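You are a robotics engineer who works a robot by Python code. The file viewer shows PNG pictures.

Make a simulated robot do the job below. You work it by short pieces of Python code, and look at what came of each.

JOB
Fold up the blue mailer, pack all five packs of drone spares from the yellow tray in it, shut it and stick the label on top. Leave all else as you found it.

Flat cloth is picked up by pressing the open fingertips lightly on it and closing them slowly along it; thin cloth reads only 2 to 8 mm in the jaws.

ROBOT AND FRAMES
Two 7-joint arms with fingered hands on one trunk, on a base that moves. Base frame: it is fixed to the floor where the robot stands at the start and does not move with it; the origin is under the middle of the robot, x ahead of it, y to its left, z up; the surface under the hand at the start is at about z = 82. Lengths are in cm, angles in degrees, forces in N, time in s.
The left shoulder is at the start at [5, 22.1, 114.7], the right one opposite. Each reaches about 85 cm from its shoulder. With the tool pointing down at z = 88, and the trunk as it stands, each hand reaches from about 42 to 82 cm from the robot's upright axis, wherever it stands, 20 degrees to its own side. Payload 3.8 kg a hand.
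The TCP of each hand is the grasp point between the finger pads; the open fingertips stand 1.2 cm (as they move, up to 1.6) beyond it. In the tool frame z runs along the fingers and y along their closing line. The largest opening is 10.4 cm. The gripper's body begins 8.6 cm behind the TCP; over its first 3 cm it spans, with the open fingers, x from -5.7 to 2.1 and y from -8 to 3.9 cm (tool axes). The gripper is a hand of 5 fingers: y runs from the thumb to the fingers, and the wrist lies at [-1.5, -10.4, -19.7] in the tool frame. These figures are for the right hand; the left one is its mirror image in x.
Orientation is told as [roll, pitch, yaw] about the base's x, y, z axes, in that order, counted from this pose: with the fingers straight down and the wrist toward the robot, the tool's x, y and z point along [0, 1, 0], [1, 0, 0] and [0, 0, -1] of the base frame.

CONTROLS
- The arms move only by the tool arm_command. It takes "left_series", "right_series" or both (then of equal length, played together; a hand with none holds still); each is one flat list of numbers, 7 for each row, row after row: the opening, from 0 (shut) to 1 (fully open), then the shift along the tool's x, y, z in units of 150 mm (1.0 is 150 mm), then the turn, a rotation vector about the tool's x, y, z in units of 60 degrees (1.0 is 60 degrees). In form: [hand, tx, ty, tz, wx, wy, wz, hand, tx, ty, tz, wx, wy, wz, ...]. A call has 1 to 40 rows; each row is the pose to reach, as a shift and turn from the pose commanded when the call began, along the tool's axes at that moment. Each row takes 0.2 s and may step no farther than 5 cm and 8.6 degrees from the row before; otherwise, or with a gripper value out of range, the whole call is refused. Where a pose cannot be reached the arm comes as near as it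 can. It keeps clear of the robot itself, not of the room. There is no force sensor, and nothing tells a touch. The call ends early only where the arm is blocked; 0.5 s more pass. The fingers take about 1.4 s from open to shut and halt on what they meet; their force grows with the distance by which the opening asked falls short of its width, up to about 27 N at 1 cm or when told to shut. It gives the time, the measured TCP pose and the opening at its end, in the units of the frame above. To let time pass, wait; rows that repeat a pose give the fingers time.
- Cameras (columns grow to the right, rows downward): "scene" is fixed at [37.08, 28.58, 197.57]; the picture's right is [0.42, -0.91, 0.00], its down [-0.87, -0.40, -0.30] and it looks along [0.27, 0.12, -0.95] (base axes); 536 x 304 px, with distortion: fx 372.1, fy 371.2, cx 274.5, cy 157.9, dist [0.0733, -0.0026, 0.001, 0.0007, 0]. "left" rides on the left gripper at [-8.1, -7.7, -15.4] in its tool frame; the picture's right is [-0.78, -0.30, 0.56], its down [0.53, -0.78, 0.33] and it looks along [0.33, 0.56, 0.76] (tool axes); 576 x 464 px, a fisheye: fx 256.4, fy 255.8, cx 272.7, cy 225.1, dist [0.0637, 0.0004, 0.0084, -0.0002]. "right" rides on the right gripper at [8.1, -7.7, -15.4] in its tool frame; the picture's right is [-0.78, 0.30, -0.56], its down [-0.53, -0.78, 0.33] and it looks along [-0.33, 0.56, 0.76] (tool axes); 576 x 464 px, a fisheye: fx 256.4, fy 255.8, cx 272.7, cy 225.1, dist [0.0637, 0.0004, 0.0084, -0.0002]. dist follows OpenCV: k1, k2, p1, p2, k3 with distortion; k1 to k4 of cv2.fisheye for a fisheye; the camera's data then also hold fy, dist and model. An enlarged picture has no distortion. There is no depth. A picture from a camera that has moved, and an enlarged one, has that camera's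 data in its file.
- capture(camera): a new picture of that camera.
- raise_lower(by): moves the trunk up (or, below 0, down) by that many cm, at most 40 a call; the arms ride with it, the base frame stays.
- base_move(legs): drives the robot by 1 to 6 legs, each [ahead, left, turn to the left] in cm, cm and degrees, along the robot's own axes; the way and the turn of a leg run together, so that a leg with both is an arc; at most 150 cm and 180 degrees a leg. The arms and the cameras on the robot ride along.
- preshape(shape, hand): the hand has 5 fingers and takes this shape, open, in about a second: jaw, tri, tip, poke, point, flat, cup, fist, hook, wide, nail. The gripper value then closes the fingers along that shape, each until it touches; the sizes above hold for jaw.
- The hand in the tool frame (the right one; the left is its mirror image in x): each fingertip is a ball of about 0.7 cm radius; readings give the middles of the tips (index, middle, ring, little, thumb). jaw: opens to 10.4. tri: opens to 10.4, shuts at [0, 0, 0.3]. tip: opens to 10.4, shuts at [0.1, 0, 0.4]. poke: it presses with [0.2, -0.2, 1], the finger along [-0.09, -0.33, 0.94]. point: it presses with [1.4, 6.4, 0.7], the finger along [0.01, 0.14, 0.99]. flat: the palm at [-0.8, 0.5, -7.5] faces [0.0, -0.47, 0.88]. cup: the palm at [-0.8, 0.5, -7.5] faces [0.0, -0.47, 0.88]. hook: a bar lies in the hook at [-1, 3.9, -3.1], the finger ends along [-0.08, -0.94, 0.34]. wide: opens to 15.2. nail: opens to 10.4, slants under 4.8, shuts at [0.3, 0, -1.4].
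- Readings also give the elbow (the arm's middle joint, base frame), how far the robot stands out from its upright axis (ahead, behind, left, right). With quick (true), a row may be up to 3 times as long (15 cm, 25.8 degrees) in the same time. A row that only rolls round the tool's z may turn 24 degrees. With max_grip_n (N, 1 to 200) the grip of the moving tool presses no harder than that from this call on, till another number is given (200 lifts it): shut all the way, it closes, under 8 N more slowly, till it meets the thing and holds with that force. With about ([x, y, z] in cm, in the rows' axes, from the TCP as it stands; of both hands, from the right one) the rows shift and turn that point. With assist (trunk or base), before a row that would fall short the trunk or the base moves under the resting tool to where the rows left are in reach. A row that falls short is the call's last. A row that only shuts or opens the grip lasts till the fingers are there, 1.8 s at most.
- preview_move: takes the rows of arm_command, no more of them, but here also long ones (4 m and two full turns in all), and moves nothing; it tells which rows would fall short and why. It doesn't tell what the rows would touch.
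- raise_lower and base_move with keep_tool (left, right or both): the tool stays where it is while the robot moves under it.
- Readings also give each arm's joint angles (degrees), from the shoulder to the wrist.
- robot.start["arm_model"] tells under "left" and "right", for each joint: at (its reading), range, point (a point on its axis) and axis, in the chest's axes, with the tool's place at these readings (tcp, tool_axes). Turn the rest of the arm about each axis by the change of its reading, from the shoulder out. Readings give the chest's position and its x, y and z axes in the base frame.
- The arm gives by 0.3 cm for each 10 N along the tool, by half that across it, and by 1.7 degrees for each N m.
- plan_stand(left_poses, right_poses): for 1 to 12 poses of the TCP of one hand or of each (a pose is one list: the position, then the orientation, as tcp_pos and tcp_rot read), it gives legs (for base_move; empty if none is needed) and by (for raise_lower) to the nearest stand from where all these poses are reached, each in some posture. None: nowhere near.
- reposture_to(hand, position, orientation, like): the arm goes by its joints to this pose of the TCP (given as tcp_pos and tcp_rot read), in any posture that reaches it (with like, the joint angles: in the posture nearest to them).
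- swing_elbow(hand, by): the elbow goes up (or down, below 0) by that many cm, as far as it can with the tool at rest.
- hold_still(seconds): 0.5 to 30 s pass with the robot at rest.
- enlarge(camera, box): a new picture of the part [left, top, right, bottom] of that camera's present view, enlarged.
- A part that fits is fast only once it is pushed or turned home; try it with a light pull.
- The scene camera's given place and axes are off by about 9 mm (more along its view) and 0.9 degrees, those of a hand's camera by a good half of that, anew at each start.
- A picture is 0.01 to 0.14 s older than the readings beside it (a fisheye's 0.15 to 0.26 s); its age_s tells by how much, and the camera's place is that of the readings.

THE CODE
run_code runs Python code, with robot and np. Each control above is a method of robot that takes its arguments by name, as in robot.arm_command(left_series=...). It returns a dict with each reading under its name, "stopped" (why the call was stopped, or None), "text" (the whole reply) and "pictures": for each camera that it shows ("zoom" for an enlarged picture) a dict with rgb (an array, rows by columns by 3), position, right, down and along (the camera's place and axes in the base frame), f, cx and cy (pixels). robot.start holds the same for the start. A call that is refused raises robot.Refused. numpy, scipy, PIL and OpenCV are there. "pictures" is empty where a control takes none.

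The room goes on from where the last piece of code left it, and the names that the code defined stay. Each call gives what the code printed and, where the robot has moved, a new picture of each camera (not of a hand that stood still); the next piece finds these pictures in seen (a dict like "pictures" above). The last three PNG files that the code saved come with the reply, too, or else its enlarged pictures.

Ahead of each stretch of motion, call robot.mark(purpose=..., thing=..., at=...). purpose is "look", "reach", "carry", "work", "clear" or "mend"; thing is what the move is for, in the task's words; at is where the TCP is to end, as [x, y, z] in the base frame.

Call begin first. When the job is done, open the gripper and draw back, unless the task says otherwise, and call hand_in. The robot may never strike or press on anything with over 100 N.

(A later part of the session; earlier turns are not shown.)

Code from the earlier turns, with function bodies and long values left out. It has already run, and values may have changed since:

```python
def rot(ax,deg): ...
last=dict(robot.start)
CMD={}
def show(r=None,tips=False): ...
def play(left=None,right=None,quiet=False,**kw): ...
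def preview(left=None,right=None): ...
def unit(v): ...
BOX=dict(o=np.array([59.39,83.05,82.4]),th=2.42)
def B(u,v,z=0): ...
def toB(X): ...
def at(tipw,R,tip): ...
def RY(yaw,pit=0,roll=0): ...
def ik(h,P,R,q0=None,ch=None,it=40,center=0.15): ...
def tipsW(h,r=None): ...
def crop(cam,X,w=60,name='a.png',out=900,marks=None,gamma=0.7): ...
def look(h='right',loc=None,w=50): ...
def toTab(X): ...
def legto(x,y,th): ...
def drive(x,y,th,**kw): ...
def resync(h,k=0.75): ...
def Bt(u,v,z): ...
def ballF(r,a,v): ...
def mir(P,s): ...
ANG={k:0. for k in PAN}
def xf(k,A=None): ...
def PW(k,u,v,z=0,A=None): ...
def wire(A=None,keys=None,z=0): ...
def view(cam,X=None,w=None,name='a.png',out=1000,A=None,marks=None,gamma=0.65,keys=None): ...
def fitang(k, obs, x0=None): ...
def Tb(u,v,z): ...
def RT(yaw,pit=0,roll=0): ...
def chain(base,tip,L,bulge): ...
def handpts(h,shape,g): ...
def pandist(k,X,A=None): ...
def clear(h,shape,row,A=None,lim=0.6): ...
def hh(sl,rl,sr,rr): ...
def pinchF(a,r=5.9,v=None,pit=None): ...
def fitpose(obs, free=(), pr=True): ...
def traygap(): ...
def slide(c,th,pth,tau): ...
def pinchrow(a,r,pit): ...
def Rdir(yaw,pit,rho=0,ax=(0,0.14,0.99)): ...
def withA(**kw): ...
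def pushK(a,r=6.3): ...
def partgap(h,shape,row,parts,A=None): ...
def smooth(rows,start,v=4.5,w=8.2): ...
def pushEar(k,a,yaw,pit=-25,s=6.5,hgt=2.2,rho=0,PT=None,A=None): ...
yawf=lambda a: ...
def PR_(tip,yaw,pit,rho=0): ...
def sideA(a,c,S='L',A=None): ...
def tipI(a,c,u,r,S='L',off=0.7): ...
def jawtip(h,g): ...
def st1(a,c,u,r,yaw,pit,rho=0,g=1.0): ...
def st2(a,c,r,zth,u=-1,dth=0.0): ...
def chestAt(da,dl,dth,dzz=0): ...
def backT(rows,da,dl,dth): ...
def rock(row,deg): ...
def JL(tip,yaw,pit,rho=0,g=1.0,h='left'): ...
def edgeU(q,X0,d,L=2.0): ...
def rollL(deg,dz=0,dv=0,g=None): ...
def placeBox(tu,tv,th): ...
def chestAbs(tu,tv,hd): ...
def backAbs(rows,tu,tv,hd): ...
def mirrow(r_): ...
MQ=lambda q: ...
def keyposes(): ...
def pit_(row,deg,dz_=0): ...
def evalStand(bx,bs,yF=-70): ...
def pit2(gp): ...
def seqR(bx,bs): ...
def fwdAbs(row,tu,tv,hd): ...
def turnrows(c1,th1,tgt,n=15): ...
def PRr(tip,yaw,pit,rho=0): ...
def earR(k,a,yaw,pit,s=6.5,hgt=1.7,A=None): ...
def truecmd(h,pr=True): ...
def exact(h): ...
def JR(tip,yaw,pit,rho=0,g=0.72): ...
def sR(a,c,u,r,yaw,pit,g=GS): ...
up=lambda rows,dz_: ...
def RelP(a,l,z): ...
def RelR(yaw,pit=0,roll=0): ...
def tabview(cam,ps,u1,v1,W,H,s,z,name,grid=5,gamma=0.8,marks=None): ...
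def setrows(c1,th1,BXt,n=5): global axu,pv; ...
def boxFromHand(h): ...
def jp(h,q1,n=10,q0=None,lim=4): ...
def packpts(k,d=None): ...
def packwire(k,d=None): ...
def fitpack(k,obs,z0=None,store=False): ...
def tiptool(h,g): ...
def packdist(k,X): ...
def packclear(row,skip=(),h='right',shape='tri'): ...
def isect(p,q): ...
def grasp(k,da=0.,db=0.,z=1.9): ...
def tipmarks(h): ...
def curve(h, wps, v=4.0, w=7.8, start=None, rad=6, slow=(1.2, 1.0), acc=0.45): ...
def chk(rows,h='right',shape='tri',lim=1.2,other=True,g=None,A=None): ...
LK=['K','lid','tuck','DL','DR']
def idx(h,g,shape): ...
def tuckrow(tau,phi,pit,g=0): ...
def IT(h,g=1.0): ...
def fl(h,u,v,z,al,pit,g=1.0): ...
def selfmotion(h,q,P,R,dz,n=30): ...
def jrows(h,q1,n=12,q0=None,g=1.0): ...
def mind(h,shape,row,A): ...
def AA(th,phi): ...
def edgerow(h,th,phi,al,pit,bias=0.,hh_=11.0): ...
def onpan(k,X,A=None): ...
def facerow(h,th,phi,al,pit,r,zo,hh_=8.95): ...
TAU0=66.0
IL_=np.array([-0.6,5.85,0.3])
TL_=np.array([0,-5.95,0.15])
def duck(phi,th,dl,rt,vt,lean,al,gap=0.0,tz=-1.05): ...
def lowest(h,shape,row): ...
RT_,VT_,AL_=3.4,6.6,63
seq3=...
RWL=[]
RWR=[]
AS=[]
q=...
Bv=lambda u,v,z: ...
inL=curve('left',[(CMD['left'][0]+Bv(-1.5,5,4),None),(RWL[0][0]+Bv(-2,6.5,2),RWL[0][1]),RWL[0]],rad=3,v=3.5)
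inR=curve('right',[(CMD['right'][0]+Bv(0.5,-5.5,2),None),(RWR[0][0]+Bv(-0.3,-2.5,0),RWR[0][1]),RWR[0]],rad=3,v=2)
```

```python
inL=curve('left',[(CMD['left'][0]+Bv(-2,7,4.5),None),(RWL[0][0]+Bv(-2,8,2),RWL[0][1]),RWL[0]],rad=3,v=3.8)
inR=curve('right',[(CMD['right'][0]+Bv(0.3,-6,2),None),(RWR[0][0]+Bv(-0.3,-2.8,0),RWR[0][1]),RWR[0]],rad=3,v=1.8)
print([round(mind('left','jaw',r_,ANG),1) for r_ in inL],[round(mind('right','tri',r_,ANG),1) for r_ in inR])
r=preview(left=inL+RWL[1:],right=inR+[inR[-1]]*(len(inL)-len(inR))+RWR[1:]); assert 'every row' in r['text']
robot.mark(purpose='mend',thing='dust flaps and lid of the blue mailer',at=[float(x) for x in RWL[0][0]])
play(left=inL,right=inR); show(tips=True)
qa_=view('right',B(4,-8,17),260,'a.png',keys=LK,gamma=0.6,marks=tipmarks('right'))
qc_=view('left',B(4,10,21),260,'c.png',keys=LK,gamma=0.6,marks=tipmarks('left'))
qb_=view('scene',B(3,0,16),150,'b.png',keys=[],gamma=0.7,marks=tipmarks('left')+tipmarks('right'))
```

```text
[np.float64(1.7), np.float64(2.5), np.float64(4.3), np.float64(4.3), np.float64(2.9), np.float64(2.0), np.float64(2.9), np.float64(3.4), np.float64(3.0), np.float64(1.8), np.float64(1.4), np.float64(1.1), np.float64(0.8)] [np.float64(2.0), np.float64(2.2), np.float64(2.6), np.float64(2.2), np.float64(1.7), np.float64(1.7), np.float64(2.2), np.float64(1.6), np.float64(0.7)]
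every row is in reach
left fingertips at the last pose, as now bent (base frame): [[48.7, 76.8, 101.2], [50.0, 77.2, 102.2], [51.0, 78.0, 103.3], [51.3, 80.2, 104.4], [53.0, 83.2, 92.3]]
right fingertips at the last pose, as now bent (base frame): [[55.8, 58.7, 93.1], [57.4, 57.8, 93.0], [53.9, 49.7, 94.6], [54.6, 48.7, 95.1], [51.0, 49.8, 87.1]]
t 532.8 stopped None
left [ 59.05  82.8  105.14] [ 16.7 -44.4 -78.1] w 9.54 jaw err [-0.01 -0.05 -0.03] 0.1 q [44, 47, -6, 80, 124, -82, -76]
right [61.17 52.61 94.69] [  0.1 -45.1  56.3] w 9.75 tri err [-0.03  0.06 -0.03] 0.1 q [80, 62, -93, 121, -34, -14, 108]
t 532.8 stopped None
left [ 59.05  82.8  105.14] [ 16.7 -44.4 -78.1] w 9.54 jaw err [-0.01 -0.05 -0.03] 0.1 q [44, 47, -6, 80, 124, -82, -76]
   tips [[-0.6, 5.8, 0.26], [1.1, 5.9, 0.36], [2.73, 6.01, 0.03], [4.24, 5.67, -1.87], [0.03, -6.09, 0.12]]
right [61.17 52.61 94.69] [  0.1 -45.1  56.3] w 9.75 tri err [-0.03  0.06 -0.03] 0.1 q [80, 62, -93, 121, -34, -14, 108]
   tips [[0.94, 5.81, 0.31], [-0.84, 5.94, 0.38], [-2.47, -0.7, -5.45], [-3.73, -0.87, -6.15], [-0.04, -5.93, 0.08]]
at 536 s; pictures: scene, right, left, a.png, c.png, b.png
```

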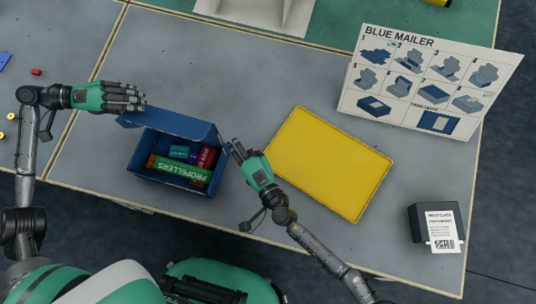

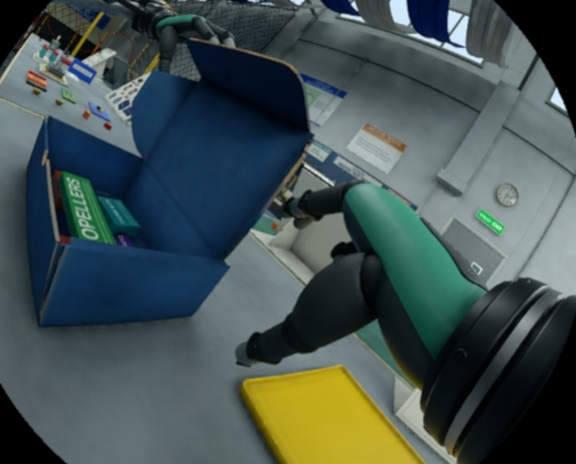

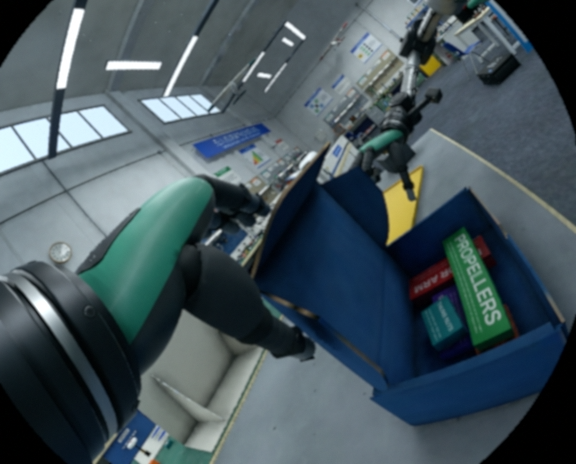

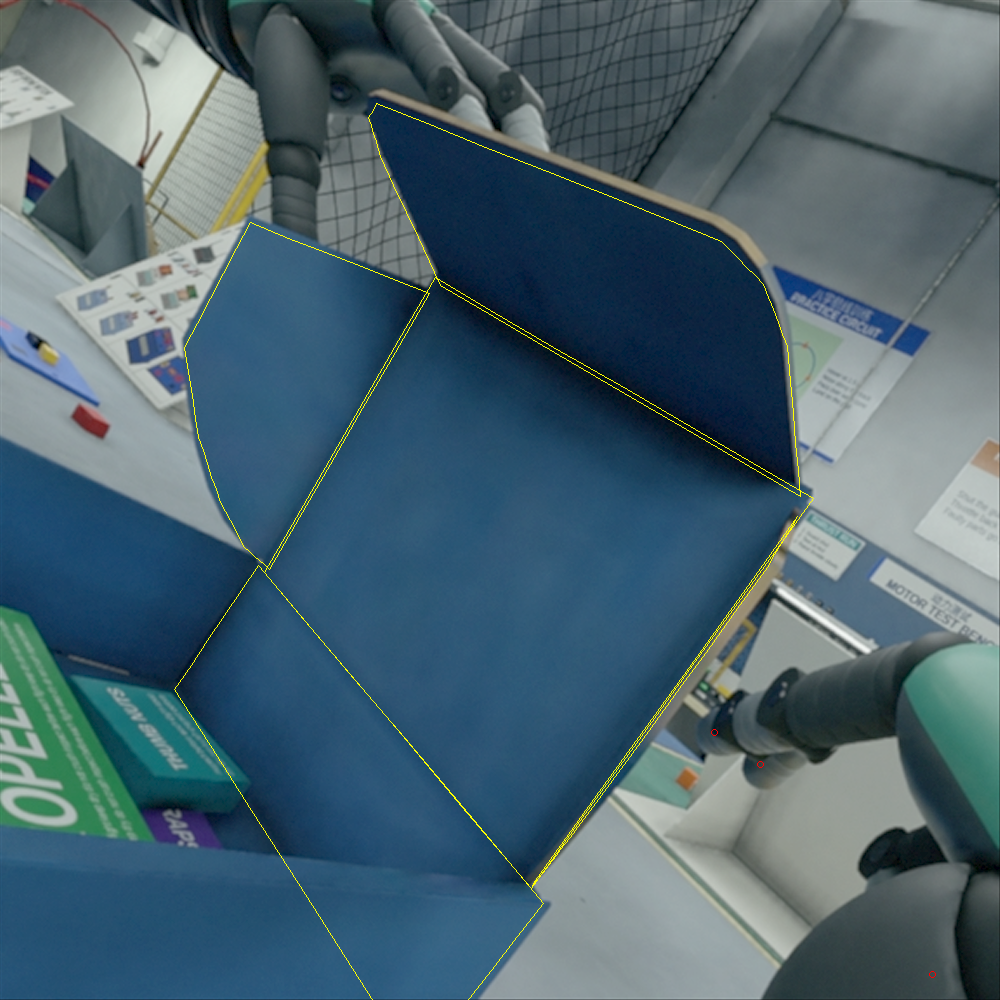

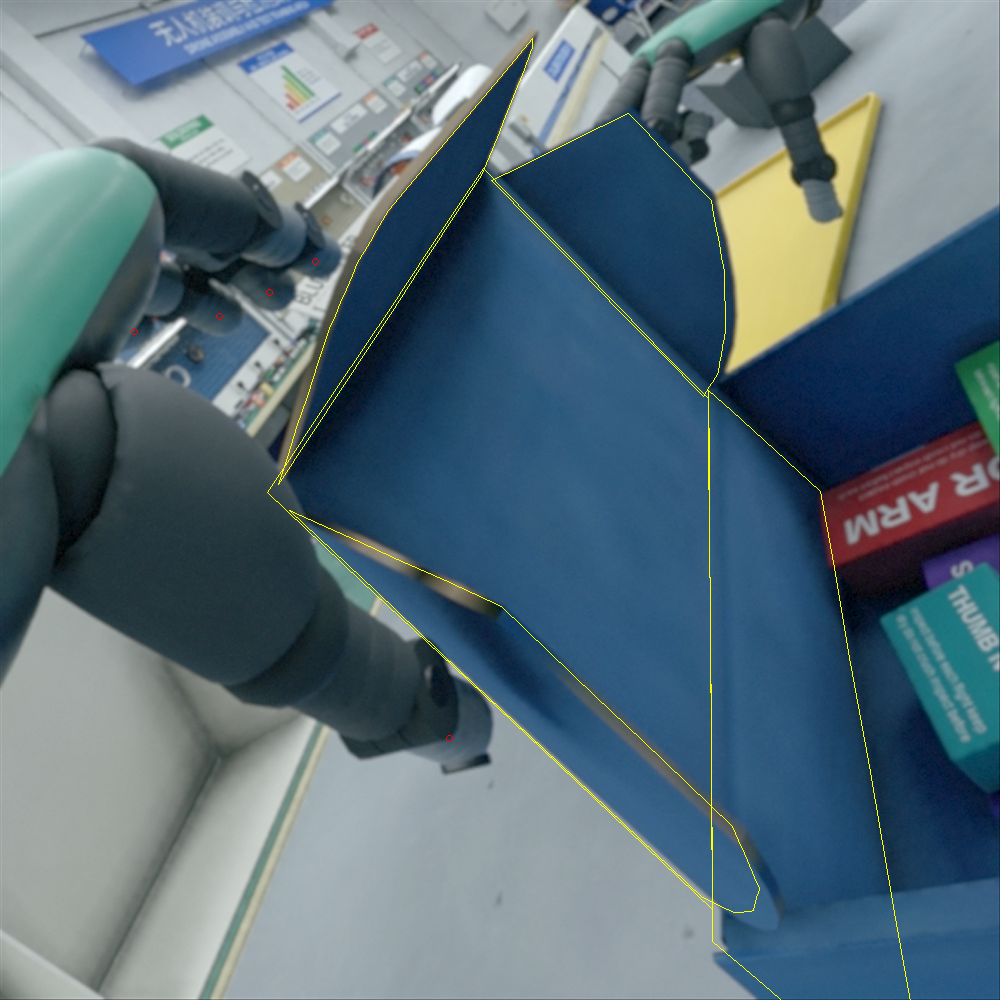

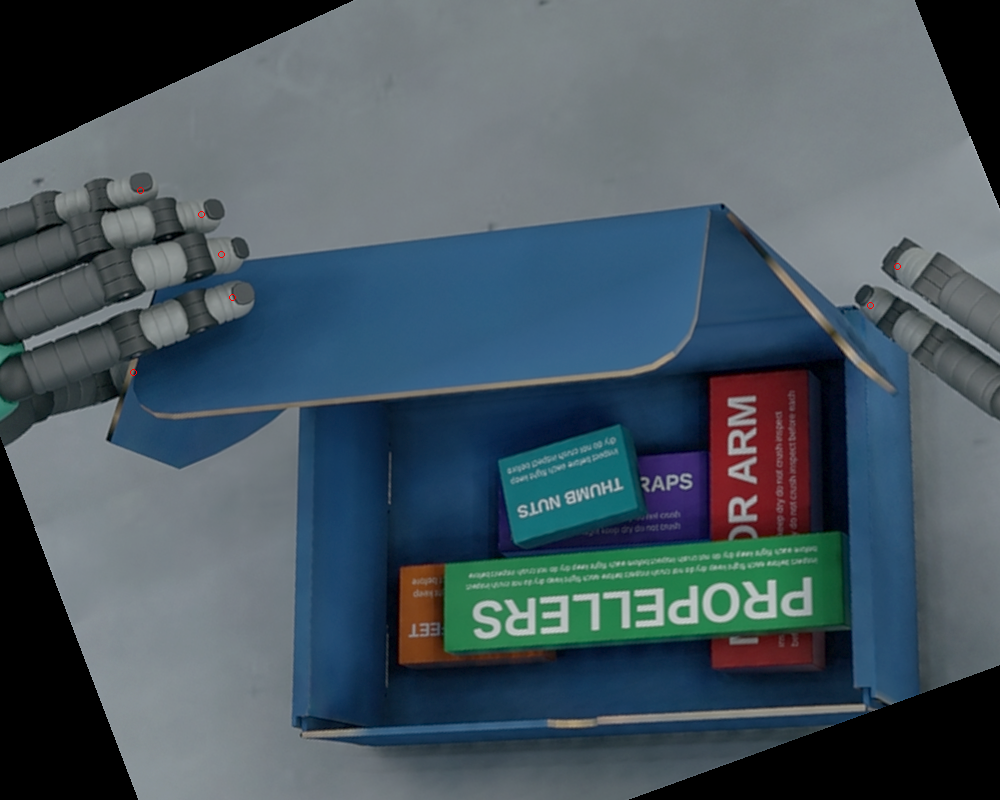

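```python
robot.mark(purpose='work',thing='dust flaps and lid of the blue mailer',at=[float(x) for x in RWL[-1][0]])
play(left=RWL[1:8],right=RWR[1:8]); show(tips=True)
A=AS[7]
qa_=view('right',B(3,-8,14),260,'a.png',keys=LK+['PR','F'],A=A,gamma=0.6,marks=tipmarks('right'))
qc_=view('left',B(2,9,16),300,'c.png',keys=LK+['PL','F'],A=A,gamma=0.6,marks=tipmarks('left'))
qb_=view('scene',B(1,0,14),150,'b.png',keys=LK+['F'],A=A,gamma=0.7)
```

```text
t 538.4 stopped None
left [ 54.46  80.79 100.69] [  42.6  -61.7 -101.3] w 9.54 jaw err [-0.06  0.08 -0.08] 0.1 q [22, 36, 9, 86, 137, -83, -94]
right [56.48 54.75 93.08] [  0.3 -40.3  55.8] w 9.58 tri err [ 0.09 -0.05  0.01] 0.4 q [90, 59, -106, 128, -21, -25, 99]
t 538.4 stopped None
left [ 54.46  80.79 100.69] [  42.6  -61.7 -101.3] w 9.54 jaw err [-0.06  0.08 -0.08] 0.1 q [22, 36, 9, 86, 137, -83, -94]
   tips [[-0.62, 5.79, 0.23], [1.1, 5.9, 0.36], [2.73, 6.01, 0.03], [4.24, 5.67, -1.87], [0.03, -6.09, 0.12]]
right [56.48 54.75 93.08] [  0.3 -40.3  55.8] w 9.58 tri err [ 0.09 -0.05  0.01] 0.4 q [90, 59, -106, 128, -21, -25, 99]
   tips [[0.91, 5.88, 0.2], [-0.84, 5.94, 0.38], [-2.47, -0.7, -5.45], [-3.73, -0.87, -6.15], [-0.04, -5.93, 0.08]]
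at 542 s; pictures: scene, right, left, a.png, c.png, b.png
```

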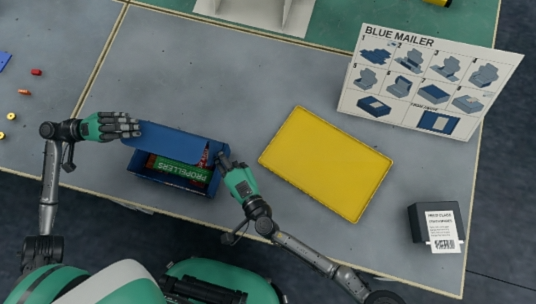

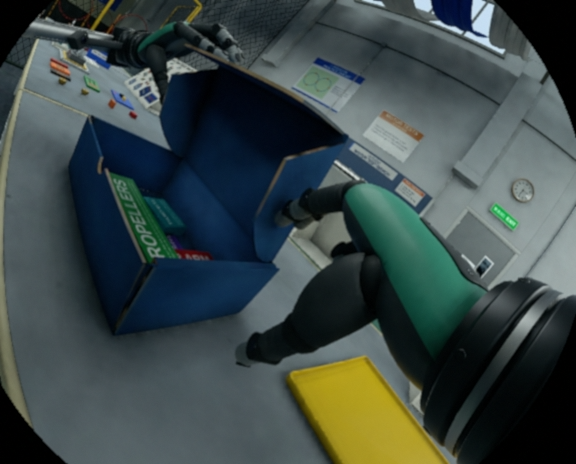

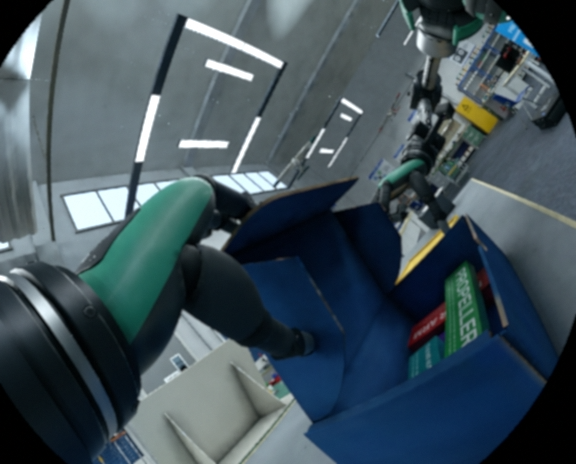

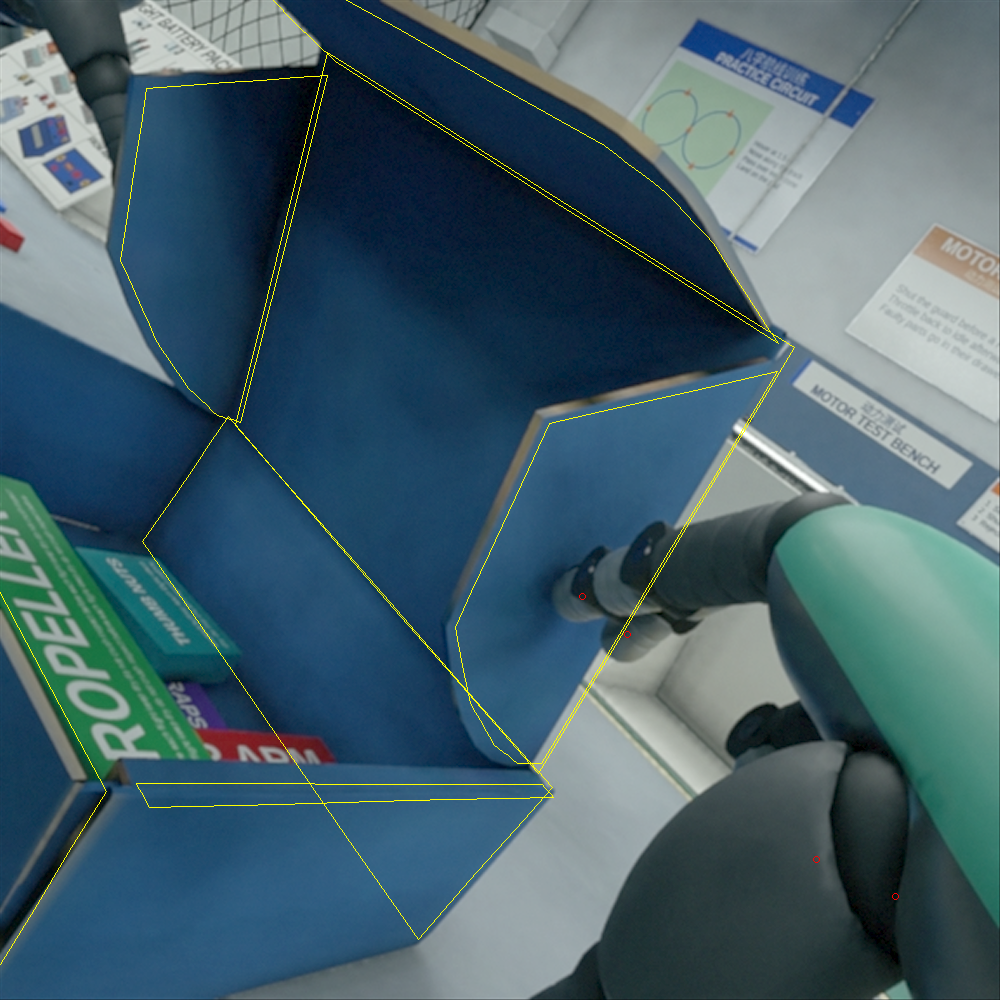

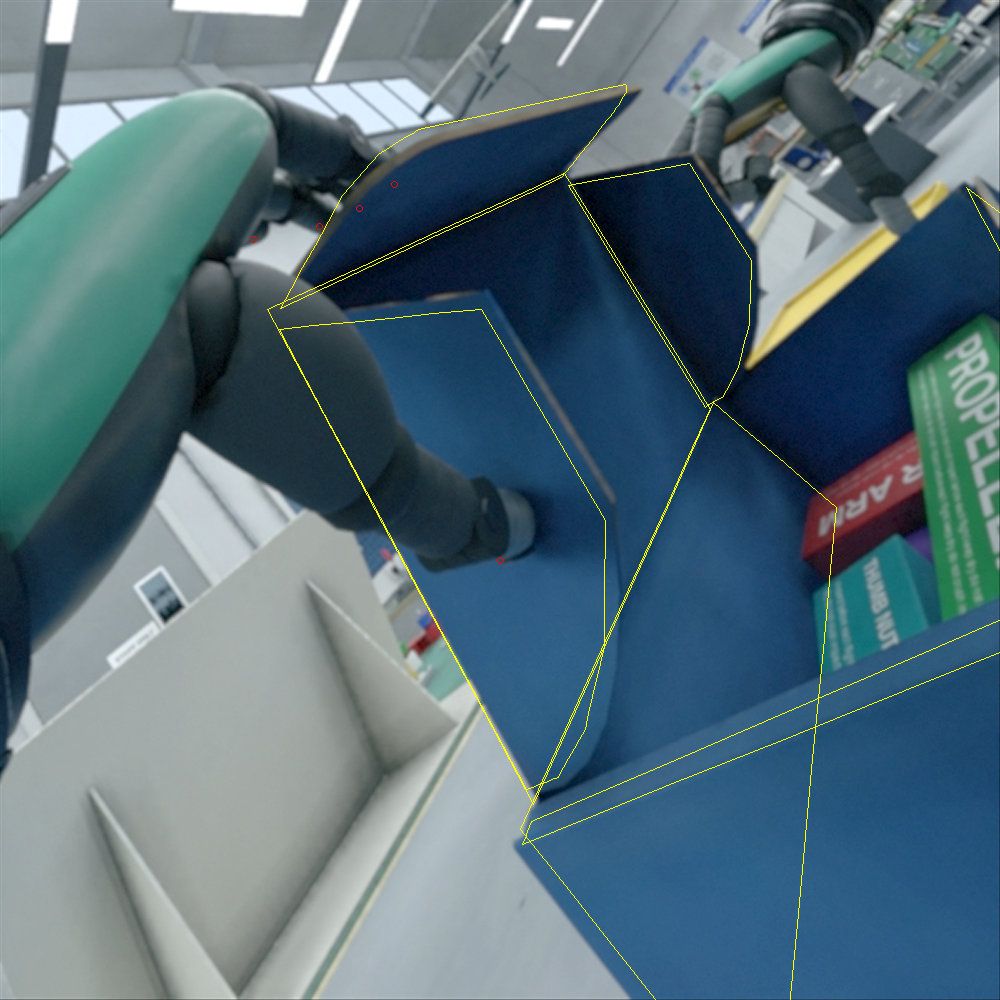

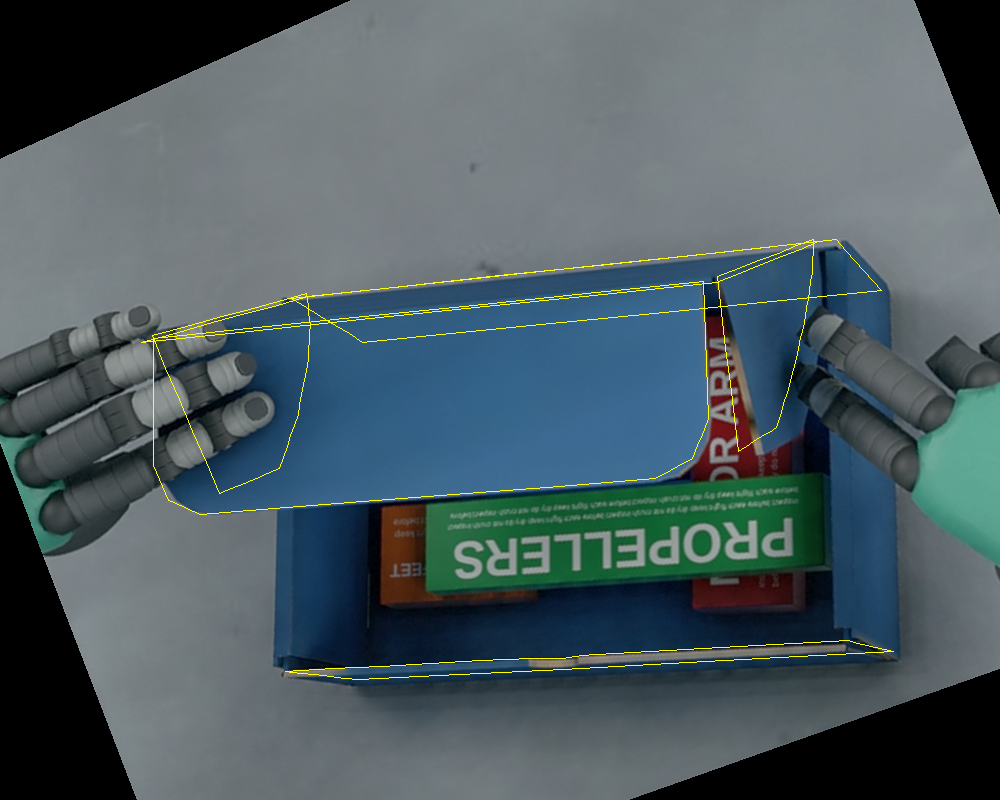

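```python
seq4=[(25,99,6,15.5),(31,99,6,20.5),(38,98,6,26),(45,96,6,31.5)]
RWL=[];RWR=[];AS=[]
for phi,th,dl,lean in seq4:
    r_,A,tp=duck(phi,th,dl,RT_,VT_,lean,AL_,0,-1.05)
    rr=facerow('right',th+0.5,phi,48,-45+max(0,phi-10)*0.4,tp[1]-11.75,-1.0,8.8)
    RWL.append(r_);RWR.append(rr);AS.append(A); print(lowest('left','jaw',r_),clear('left','jaw',r_,A,0.6),'| R',toB(rr[0]+rr[1]@IT('right')).round(1),clear('right','tri',rr,A,1.5))
robot.mark(purpose='work',thing='dust flaps and lid of the blue mailer',at=[float(x) for x in RWL[-1][0]])
play(left=RWL,right=RWR); show(tips=True)
A=AS[-1]
qa_=view('right',B(0,-8,12),260,'a.png',keys=LK+['PR','F'],A=A,gamma=0.6,marks=tipmarks('right'))
qc_=view('left',B(-1,9,13),300,'c.png',keys=LK+['PL','F'],A=A,gamma=0.6,marks=tipmarks('left'))
qb_=view('scene',B(-1,0,12),150,'b.png',keys=LK+['F'],A=A,gamma=0.7)
```

```text
cam 10.1 tuck:idx3 0.4 tuck:idxT -0.0 tuck:midT 0.4 DL:thT 0.0 | R [  0.6 -11.9  13.9] DR:idx2 0.8 DR:idx3 0.3 DR:idxT -0.0 DR:mid3 1.2 DR:midT 0.9
cam 8.2 tuck:idx3 0.4 tuck:idxT -0.0 tuck:midT 0.4 DL:thT 0.0 | R [ -0.2 -11.8  12.9] DR:idx2 0.7 DR:idx3 0.3 DR:idxT -0.0 DR:mid3 1.2 DR:midT 0.9
cam 6.2 tuck:idx3 0.4 tuck:idxT -0.0 tuck:midT 0.3 DL:thT 0.0 | R [ -1.  -11.9  11.7] DR:idx2 0.6 DR:idx3 0.3 DR:idxT -0.0 DR:mid2 1.5 DR:mid3 1.2 DR:midT 1.0
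cam 4.4 tuck:idx3 0.4 tuck:idxT -0.0 tuck:midT 0.3 DL:thT 0.0 | R [ -1.6 -12.   10.4] DR:idx2 0.5 DR:idx3 0.2 DR:idxT -0.0 DR:mid2 1.5 DR:mid3 1.2 DR:midT 1.0
t 543.2 stopped None
left [50.65 80.14 96.76] [  65.9  -52.1 -125.5] w 9.41 jaw err [-0.06  0.05  0.15] 0.3 q [18, 32, 13, 84, 136, -96, -112]
right [53.5  53.96 89.81] [  0.2 -31.   56.1] w 9.56 tri err [-0.01 -0.17 -0.13] 0.2 q [98, 57, -115, 131, -6, -29, 89]
t 543.2 stopped None
left [50.65 80.14 96.76] [  65.9  -52.1 -125.5] w 9.41 jaw err [-0.06  0.05  0.15] 0.3 q [18, 32, 13, 84, 136, -96, -112]
   tips [[-0.58, 5.96, 0.21], [1.1, 5.9, 0.36], [2.73, 6.01, 0.03], [4.24, 5.67, -1.87], [-0.06, -5.6, 0.09]]
right [53.5  53.96 89.81] [  0.2 -31.   56.1] w 9.56 tri err [-0.01 -0.17 -0.13] 0.2 q [98, 57, -115, 131, -6, -29, 89]
   tips [[0.88, 4.99, 0.48], [-0.84, 5.94, 0.38], [-2.47, -0.7, -5.45], [-3.73, -0.87, -6.15], [0.0, -6.03, 0.11]]
at 547 s; pictures: scene, right, left, a.png, c.png, b.png
```

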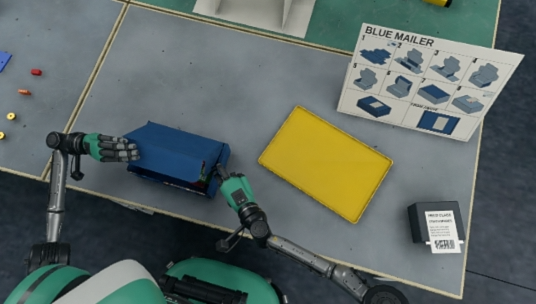

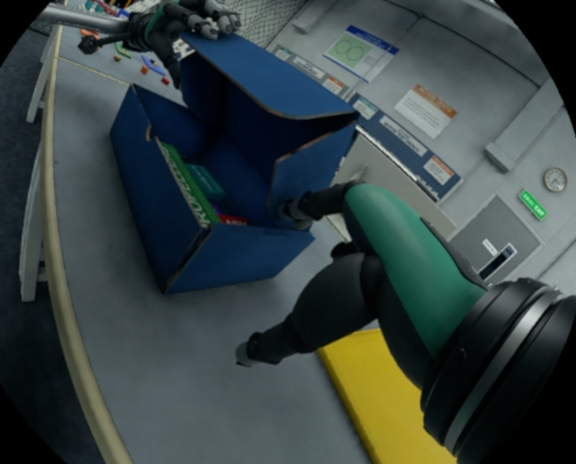

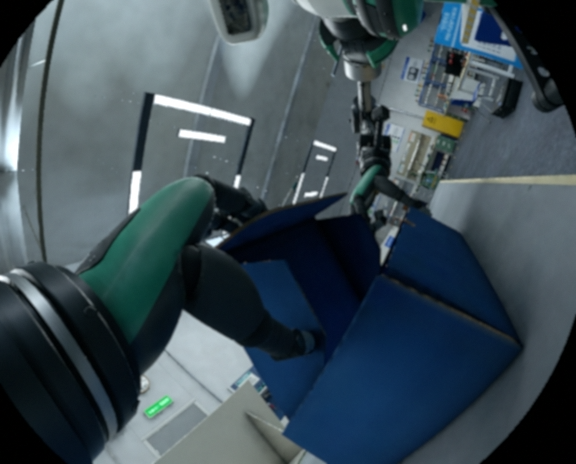

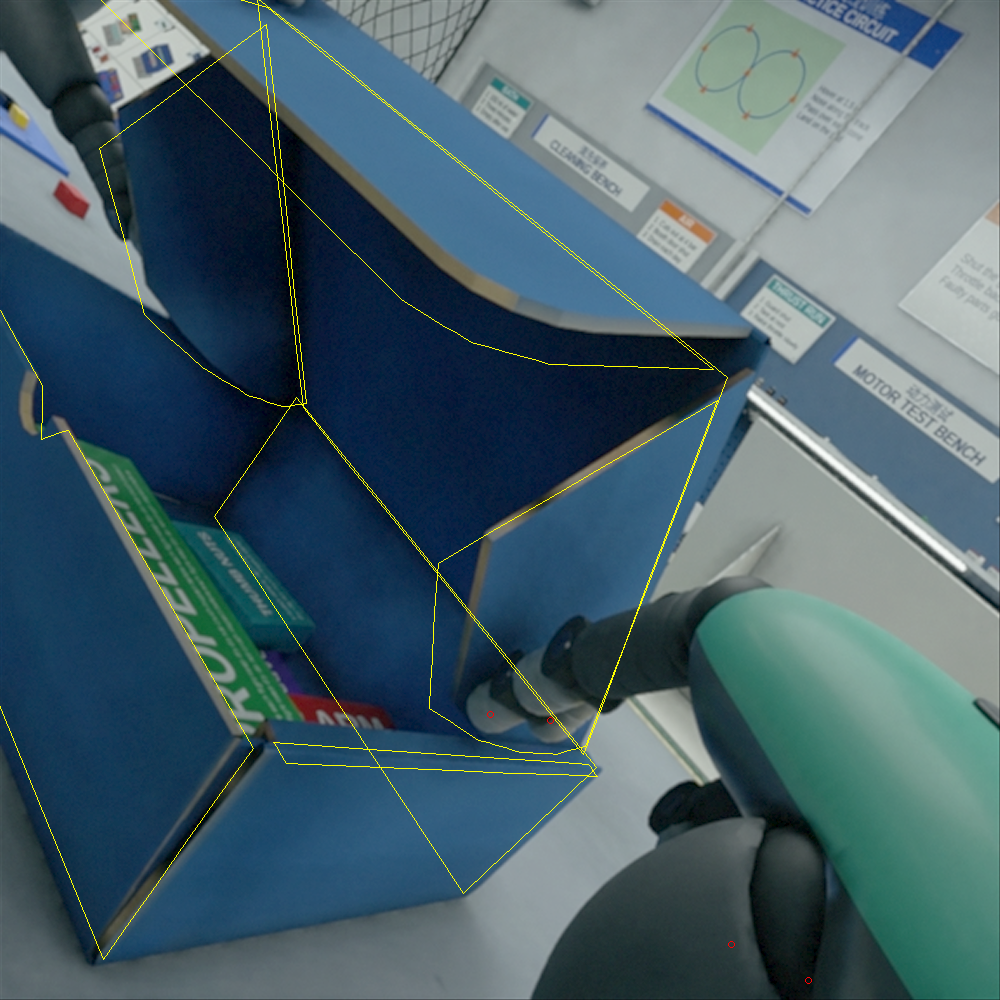

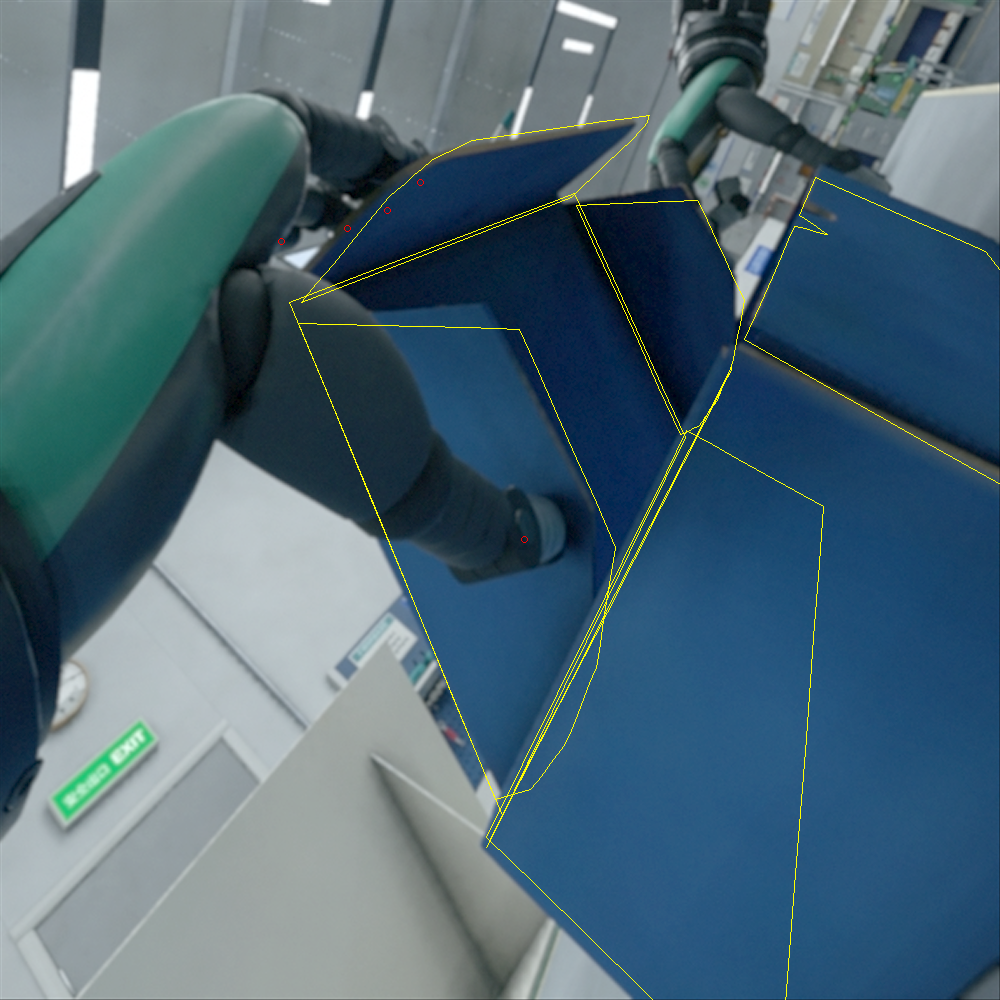

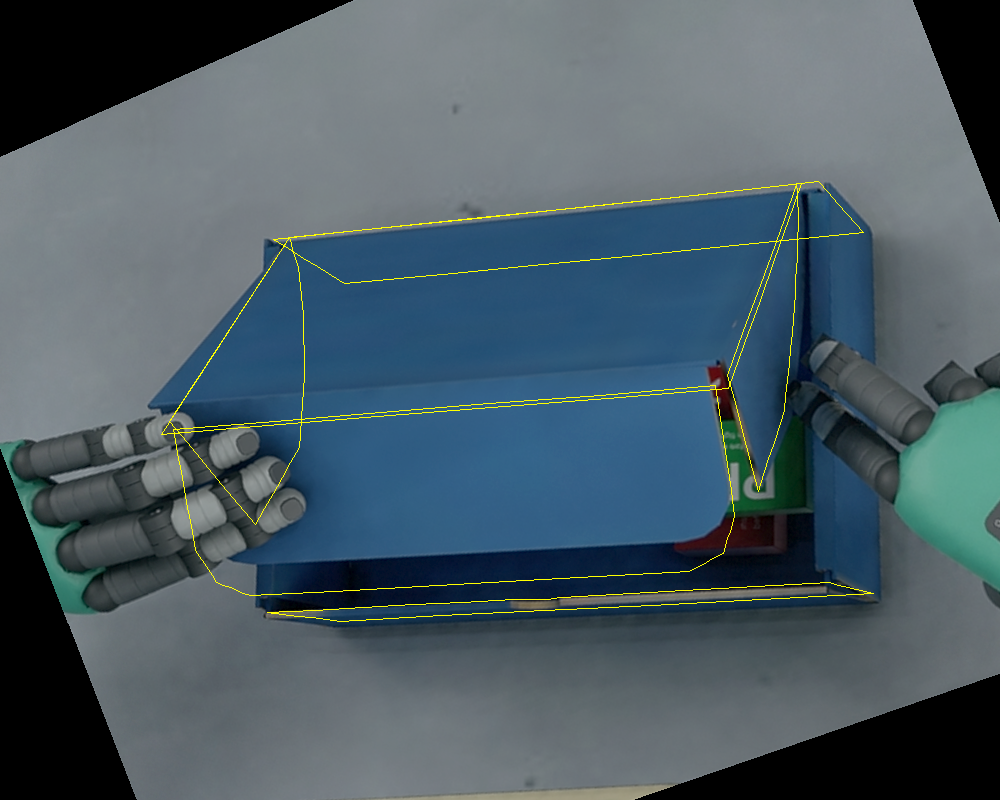

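```python
ANG.update(lid=40,tuck=75,DL=92,DR=92)
obs=[(qb_,(149,407),'lid',(31.95,11.75,-.2)),(qb_,(723,361),'lid',(31.95,-11.75,-.2)),(qb_,(240,563),'tuck',(39.05,9.2,-.2)),(qb_,(685,541),'tuck',(39.05,-9.2,-.2)),
 (qa_,(489,537),'DR',(28.85,-18.6,-.14)),(qa_,(455,700),'DR',(23,-18.6,-.14)),(qa_,(117,118),'DL',(28.85,18.6,-.14)),(qa_,(148,283),'DL',(23,18.6,-.14)),(qc_,(487,304),'DL',(28.85,18.6,-.14)),(qc_,(594,518),'DL',(23,18.6,-.14)),(qc_,(686,186),'DR',(28.85,-18.6,-.14)),
 (qa_,(768,342),'lid',(31.95,-11.75,-.14)),
 (qb_,(265,616),'F',(-15.9,12.5,-.14)),(qb_,(826,590),'F',(-15.9,-12.5,-.14)),(qa_,(95,966),'base',(-8.25,-12.85,-.27)),(qa_,(464,897),'base',(8.25,-12.9,-.27)),(qb_,(268,243),'K',(15.95,12.5,-.2)),(qb_,(822,190),'K',(15.95,-12.5,-.2))]
fitpose(obs,free=('lid','tuck','DL','DR','F','K'))
print('left tips on tuck',[(onpan('tuck',t)-[31.95,0,0]).round(1).tolist() for t in tipsW('left')[:3]],'thumb',(onpan('DL',tipsW('left')[4])-[15.95,11.75,0]).round(1),'right idx',(onpan('DR',tipsW('right')[0])-[15.95,-11.75,0]).round(1))
```

```text
fit [ 0.05  0.15 -0.2  35.85 87.21 99.01 90.12 84.82 92.84] res [-4.  2. -7.  3.  6.  4. -1.  1. -2.  3. -4.  3.  2. -4.  0.  8. -8.  3. -6. -5. -6.  3. -0.  4. -1.  1. -0. -1. -1.  4.  4.  3.  3.  2. -6. -0.] tab [ 16.9  -12.26   0.27] -1.4033197794818797
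left tips on tuck [[4.2, 6.5, -1.4], [2.5, 6.8, -1.3], [1.0, 7.5, -1.5]] thumb [ 7.4  5.4 -1.1] right idx [ 7.7 -6.4 -1.3]
at 547 s; pictures: none, as the robot has not moved
```

```python
qa_=view('right',B(4,-12,8.5),90,'a.png',keys=[],gamma=0.55)
qc_=view('right',B(4,11.8,8.5),80,'c.png',keys=[],gamma=0.4)
qb_=view('scene',B(3,-12,9),36,'b.png',keys=[],gamma=0.6)
```

```text
at 551 s; pictures: a.png, c.png, b.png
```

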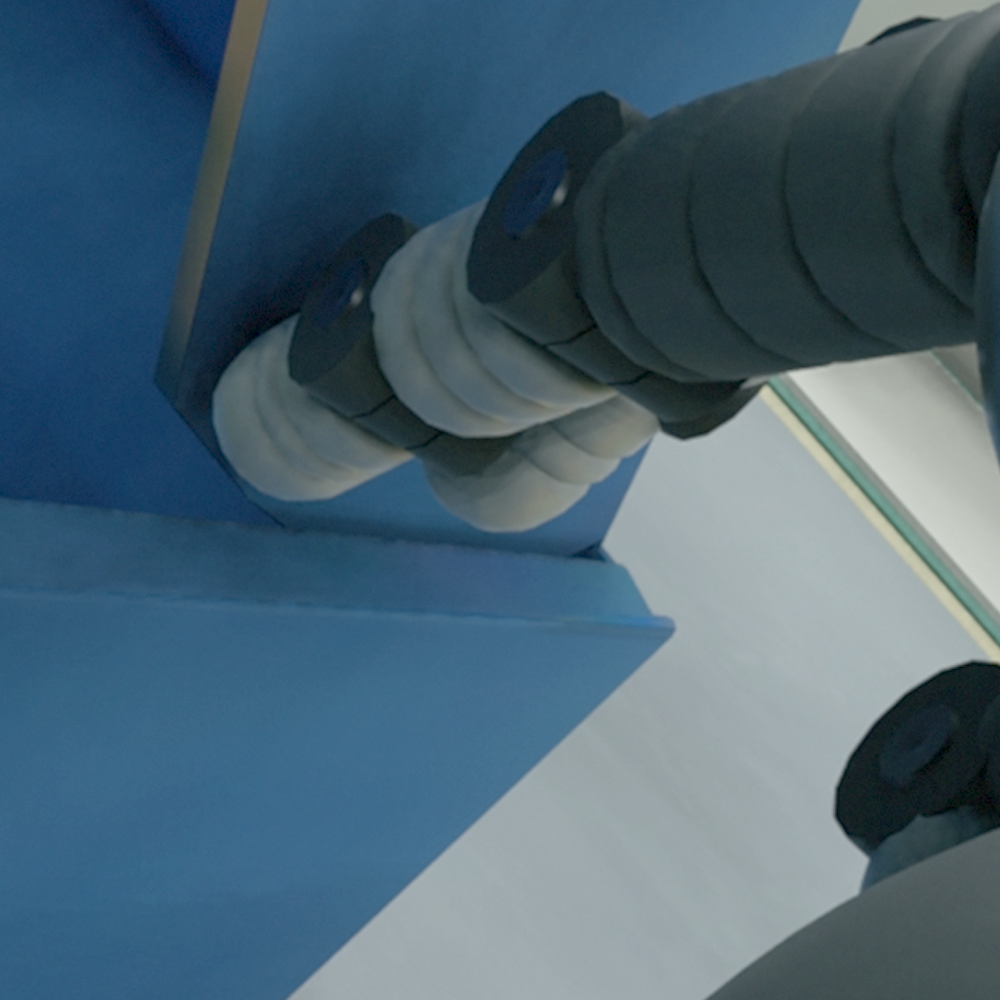

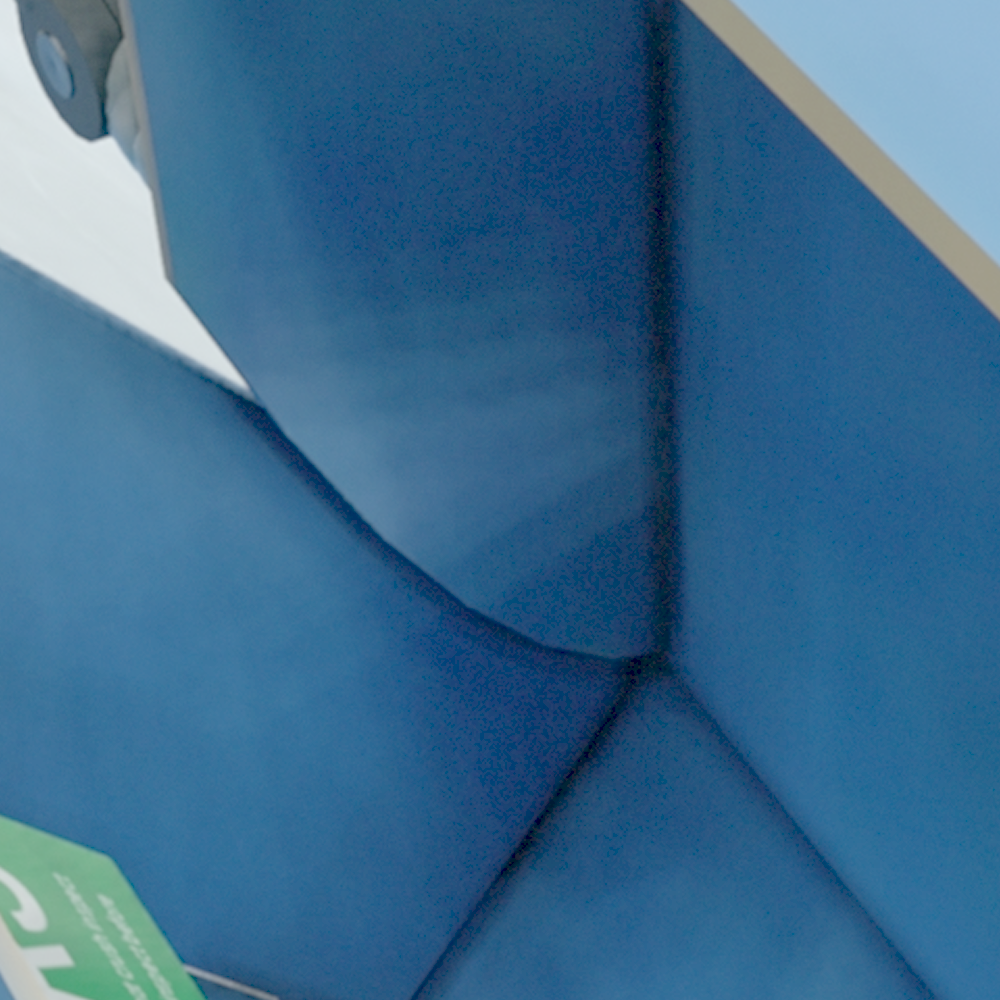

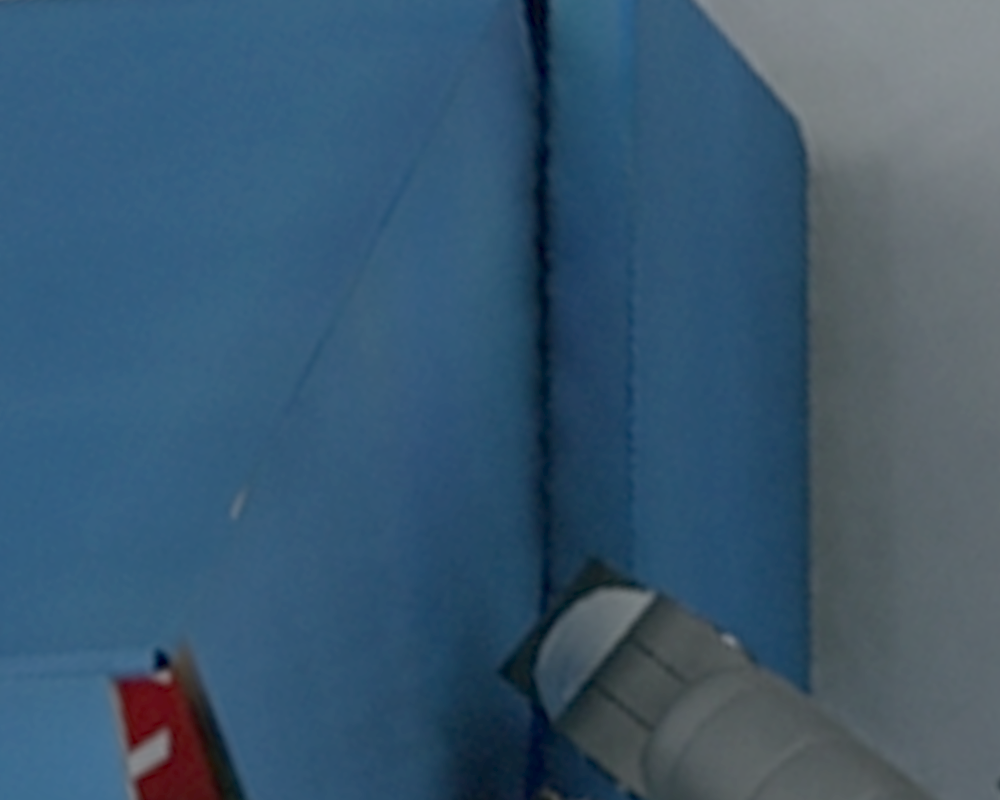

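```python
ANG['lid']+=ANG['K']-91; ANG['K']=91.0; print(ANG['lid'],ANG['tuck'])
Rb=rot('z',BOX['th']); Hn=PW('lid',15.95,0,-0.14)
p0,R0_,_=CMD['left']; I0=p0+R0_@IL_
def leftstep(dphi,droll,dlean):
    I=Hn+rot(Rb[:,1],-dphi)@(I0-Hn); R_=rot(Rb[:,0],droll)@rot(Rb[:,1],-dlean)@R0_
    return [at(I,R_,IL_),R_,1.0]
LS=[leftstep(*x) for x in [(2,4,0),(5,8,0.5),(8,11,1),(10.5,13,1.5)]]
A50=withA(lid=ANG['lid']+10.5,DL=89,DR=89)
print(toB(LS[-1][0]+LS[-1][1]@TL_).round(1),lowest('left','jaw',LS[-1]),clear('left','jaw',LS[-1],A50,1.0))
GC=0.55; SC=1.5+10.3*GC
TR_=np.array([0,-SC/2,0.25]); FR_=np.array([0,SC/2,0.38])
def claw(phi,tau,rt=4.3,tg=0.,fg=0.15,v=0.,T=None):
    A=withA(lid=phi,tuck=tau,DL=89,DR=89)
    if T is None: T=PW('tuck',31.95+rt,v,-0.28-0.78-tg,A)
    from scipy.optimize import brentq
    f=lambda h_:np.linalg.norm(PW('lid',15.95+h_,v,-0.28-0.7-fg,A)-T)-np.linalg.norm(FR_-TR_)
    h_=brentq(f,4,16.5); F=PW('lid',15.95+h_,v,-0.28-0.7-fg,A); d=toB(F)-toB(T)
    pit=-np.degrees(np.arctan2(d[2],d[0]))-np.degrees(np.arctan2((FR_-TR_)[2],SC)); R_=RY(0,pit)
    return [at(T,R_,TR_),R_,GC],A,h_,pit
ph=A50['lid']
for x in [(ph,87,4.3,0.5,0.6),(ph+2,87,4.3,0,0.1),(55,95),(58,103),(64,103),(69,103)]:
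    r_,A,h_,pit=claw(*x); print(np.round(x,1),'h %.1f pit %.0f'%(h_,pit),toB(r_[0]).round(1),clear('right','tri',r_,A,1.0),hh('jaw',LS[-1],'tri',r_))
c0=claw(ph,87,4.3,0.5,0.6)[0]
outR=curve('right',[(CMD['right'][0]+Bv(0,-3.5,2),None,1.0),(B(-5,-18,23),RY(22,-12),0.7),(c0[0]+[0,0,4.5],c0[1],GC),c0],rad=3,slow=(0.8,1.0))
for i,r_ in enumerate(outR): r_[2]=1.0 if i<3 else GC
print([round(mind('right','tri',r_,A50),1) for r_ in outR],[hh('jaw',LS[-1],'tri',r_) for r_ in outR[-6:]])
r=preview(left=LS,right=outR)
```

```text
37.68584672056855 87.20616287887613
[-2.4 13.8  8.4] cam 6.0 lid:litT 0.9 lid:ring3 1.0 lid:ringT 0.6 tuck:idx3 0.9 tuck:idxT 0.3 tuck:litT 0.9 tuck:mid3 0.7 tuck:midT 0.1 tuck:ring3 0.6 tuck:ringT 0.1 eFL:thT 0.9 SL:thT 0.2 PL:thT 0.2 IL:thT 0.8
[48.2 87.   4.3  0.5  0.6] h 13.2 pit -12 [-4.7 -0.  17. ] lid:idxT 0.6 lid:midT 0.6 tuck:thT 0.6 5.1 idxT/thT
[50.2 87.   4.3  0.   0.1] h 12.2 pit -9 [-4.5 -0.  15.9] lid:idx3 1.0 lid:idxT 0.1 lid:mid3 0.9 lid:midT 0.1 lid:ring2 0.7 lid:ring3 0.7 tuck:ring2 0.7 tuck:ring3 0.7 tuck:thT 0.1 5.0 idxT/th3
[55 95] h 11.8 pit -15 [-4.8  0.  14.5] lid:idxT 0.2 lid:mid3 1.0 lid:midT 0.1 lid:ring2 0.4 lid:ring3 0.4 tuck:ring2 0.4 tuck:ring3 0.4 tuck:th3 1.0 tuck:thT 0.1 4.9 idxT/th2
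[ 58 103] h 11.2 pit -19 [-4.6  0.  13.5] lid:idxT 0.2 lid:mid3 1.0 lid:midT 0.1 lid:ring2 0.1 lid:ring3 0.1 tuck:ring2 0.1 tuck:ring3 0.1 tuck:th3 0.9 tuck:thT 0.1 4.8 idxT/th1
[ 64 103] h 11.2 pit -25 [-5.1 -0.  12.1] lid:idxT 0.2 lid:mid3 1.0 lid:midT 0.1 lid:ring2 0.1 lid:ring3 0.1 tuck:ring2 0.1 tuck:ring3 0.1 tuck:th3 0.9 tuck:thT 0.1 4.9 idxT/th1
[ 69 103] h 11.2 pit -30 [-5.5 -0.  11. ] F:thT 1.0 lid:idxT 0.2 lid:mid3 1.0 lid:midT 0.1 lid:ring2 0.1 lid:ring3 0.1 tuck:ring2 0.1 tuck:ring3 0.1 tuck:th3 0.9 tuck:thT 0.1 4.5 midT/palm
[np.float64(0.4), np.float64(1.6), np.float64(2.7), np.float64(3.9), np.float64(3.8), np.float64(4.6), np.float64(5.2), np.float64(4.6), np.float64(4.4), np.float64(4.1), np.float64(3.8), np.float64(2.6), np.float64(1.4), np.float64(0.6)] ['14.9 ringT/idxT', '11.7 ringT/idxT', '8.4 midT/thT', '5.8 midT/thT', '5.2 idxT/thT', '5.1 idxT/thT']
every row is in reach
left fingertips at the last pose, as now bent (base frame): [[46.8, 76.6, 97.7], [47.9, 76.7, 99.0], [48.9, 77.2, 100.3], [49.1, 79.1, 101.9], [50.9, 84.3, 90.9]]
right fingertips at the last pose, as now bent (base frame): [[55.5, 72.1, 99.8], [56.8, 70.5, 100.2], [49.4, 67.8, 104.6], [49.3, 66.7, 105.2], [45.1, 69.8, 97.9]]
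at 553 s; pictures: scene
```

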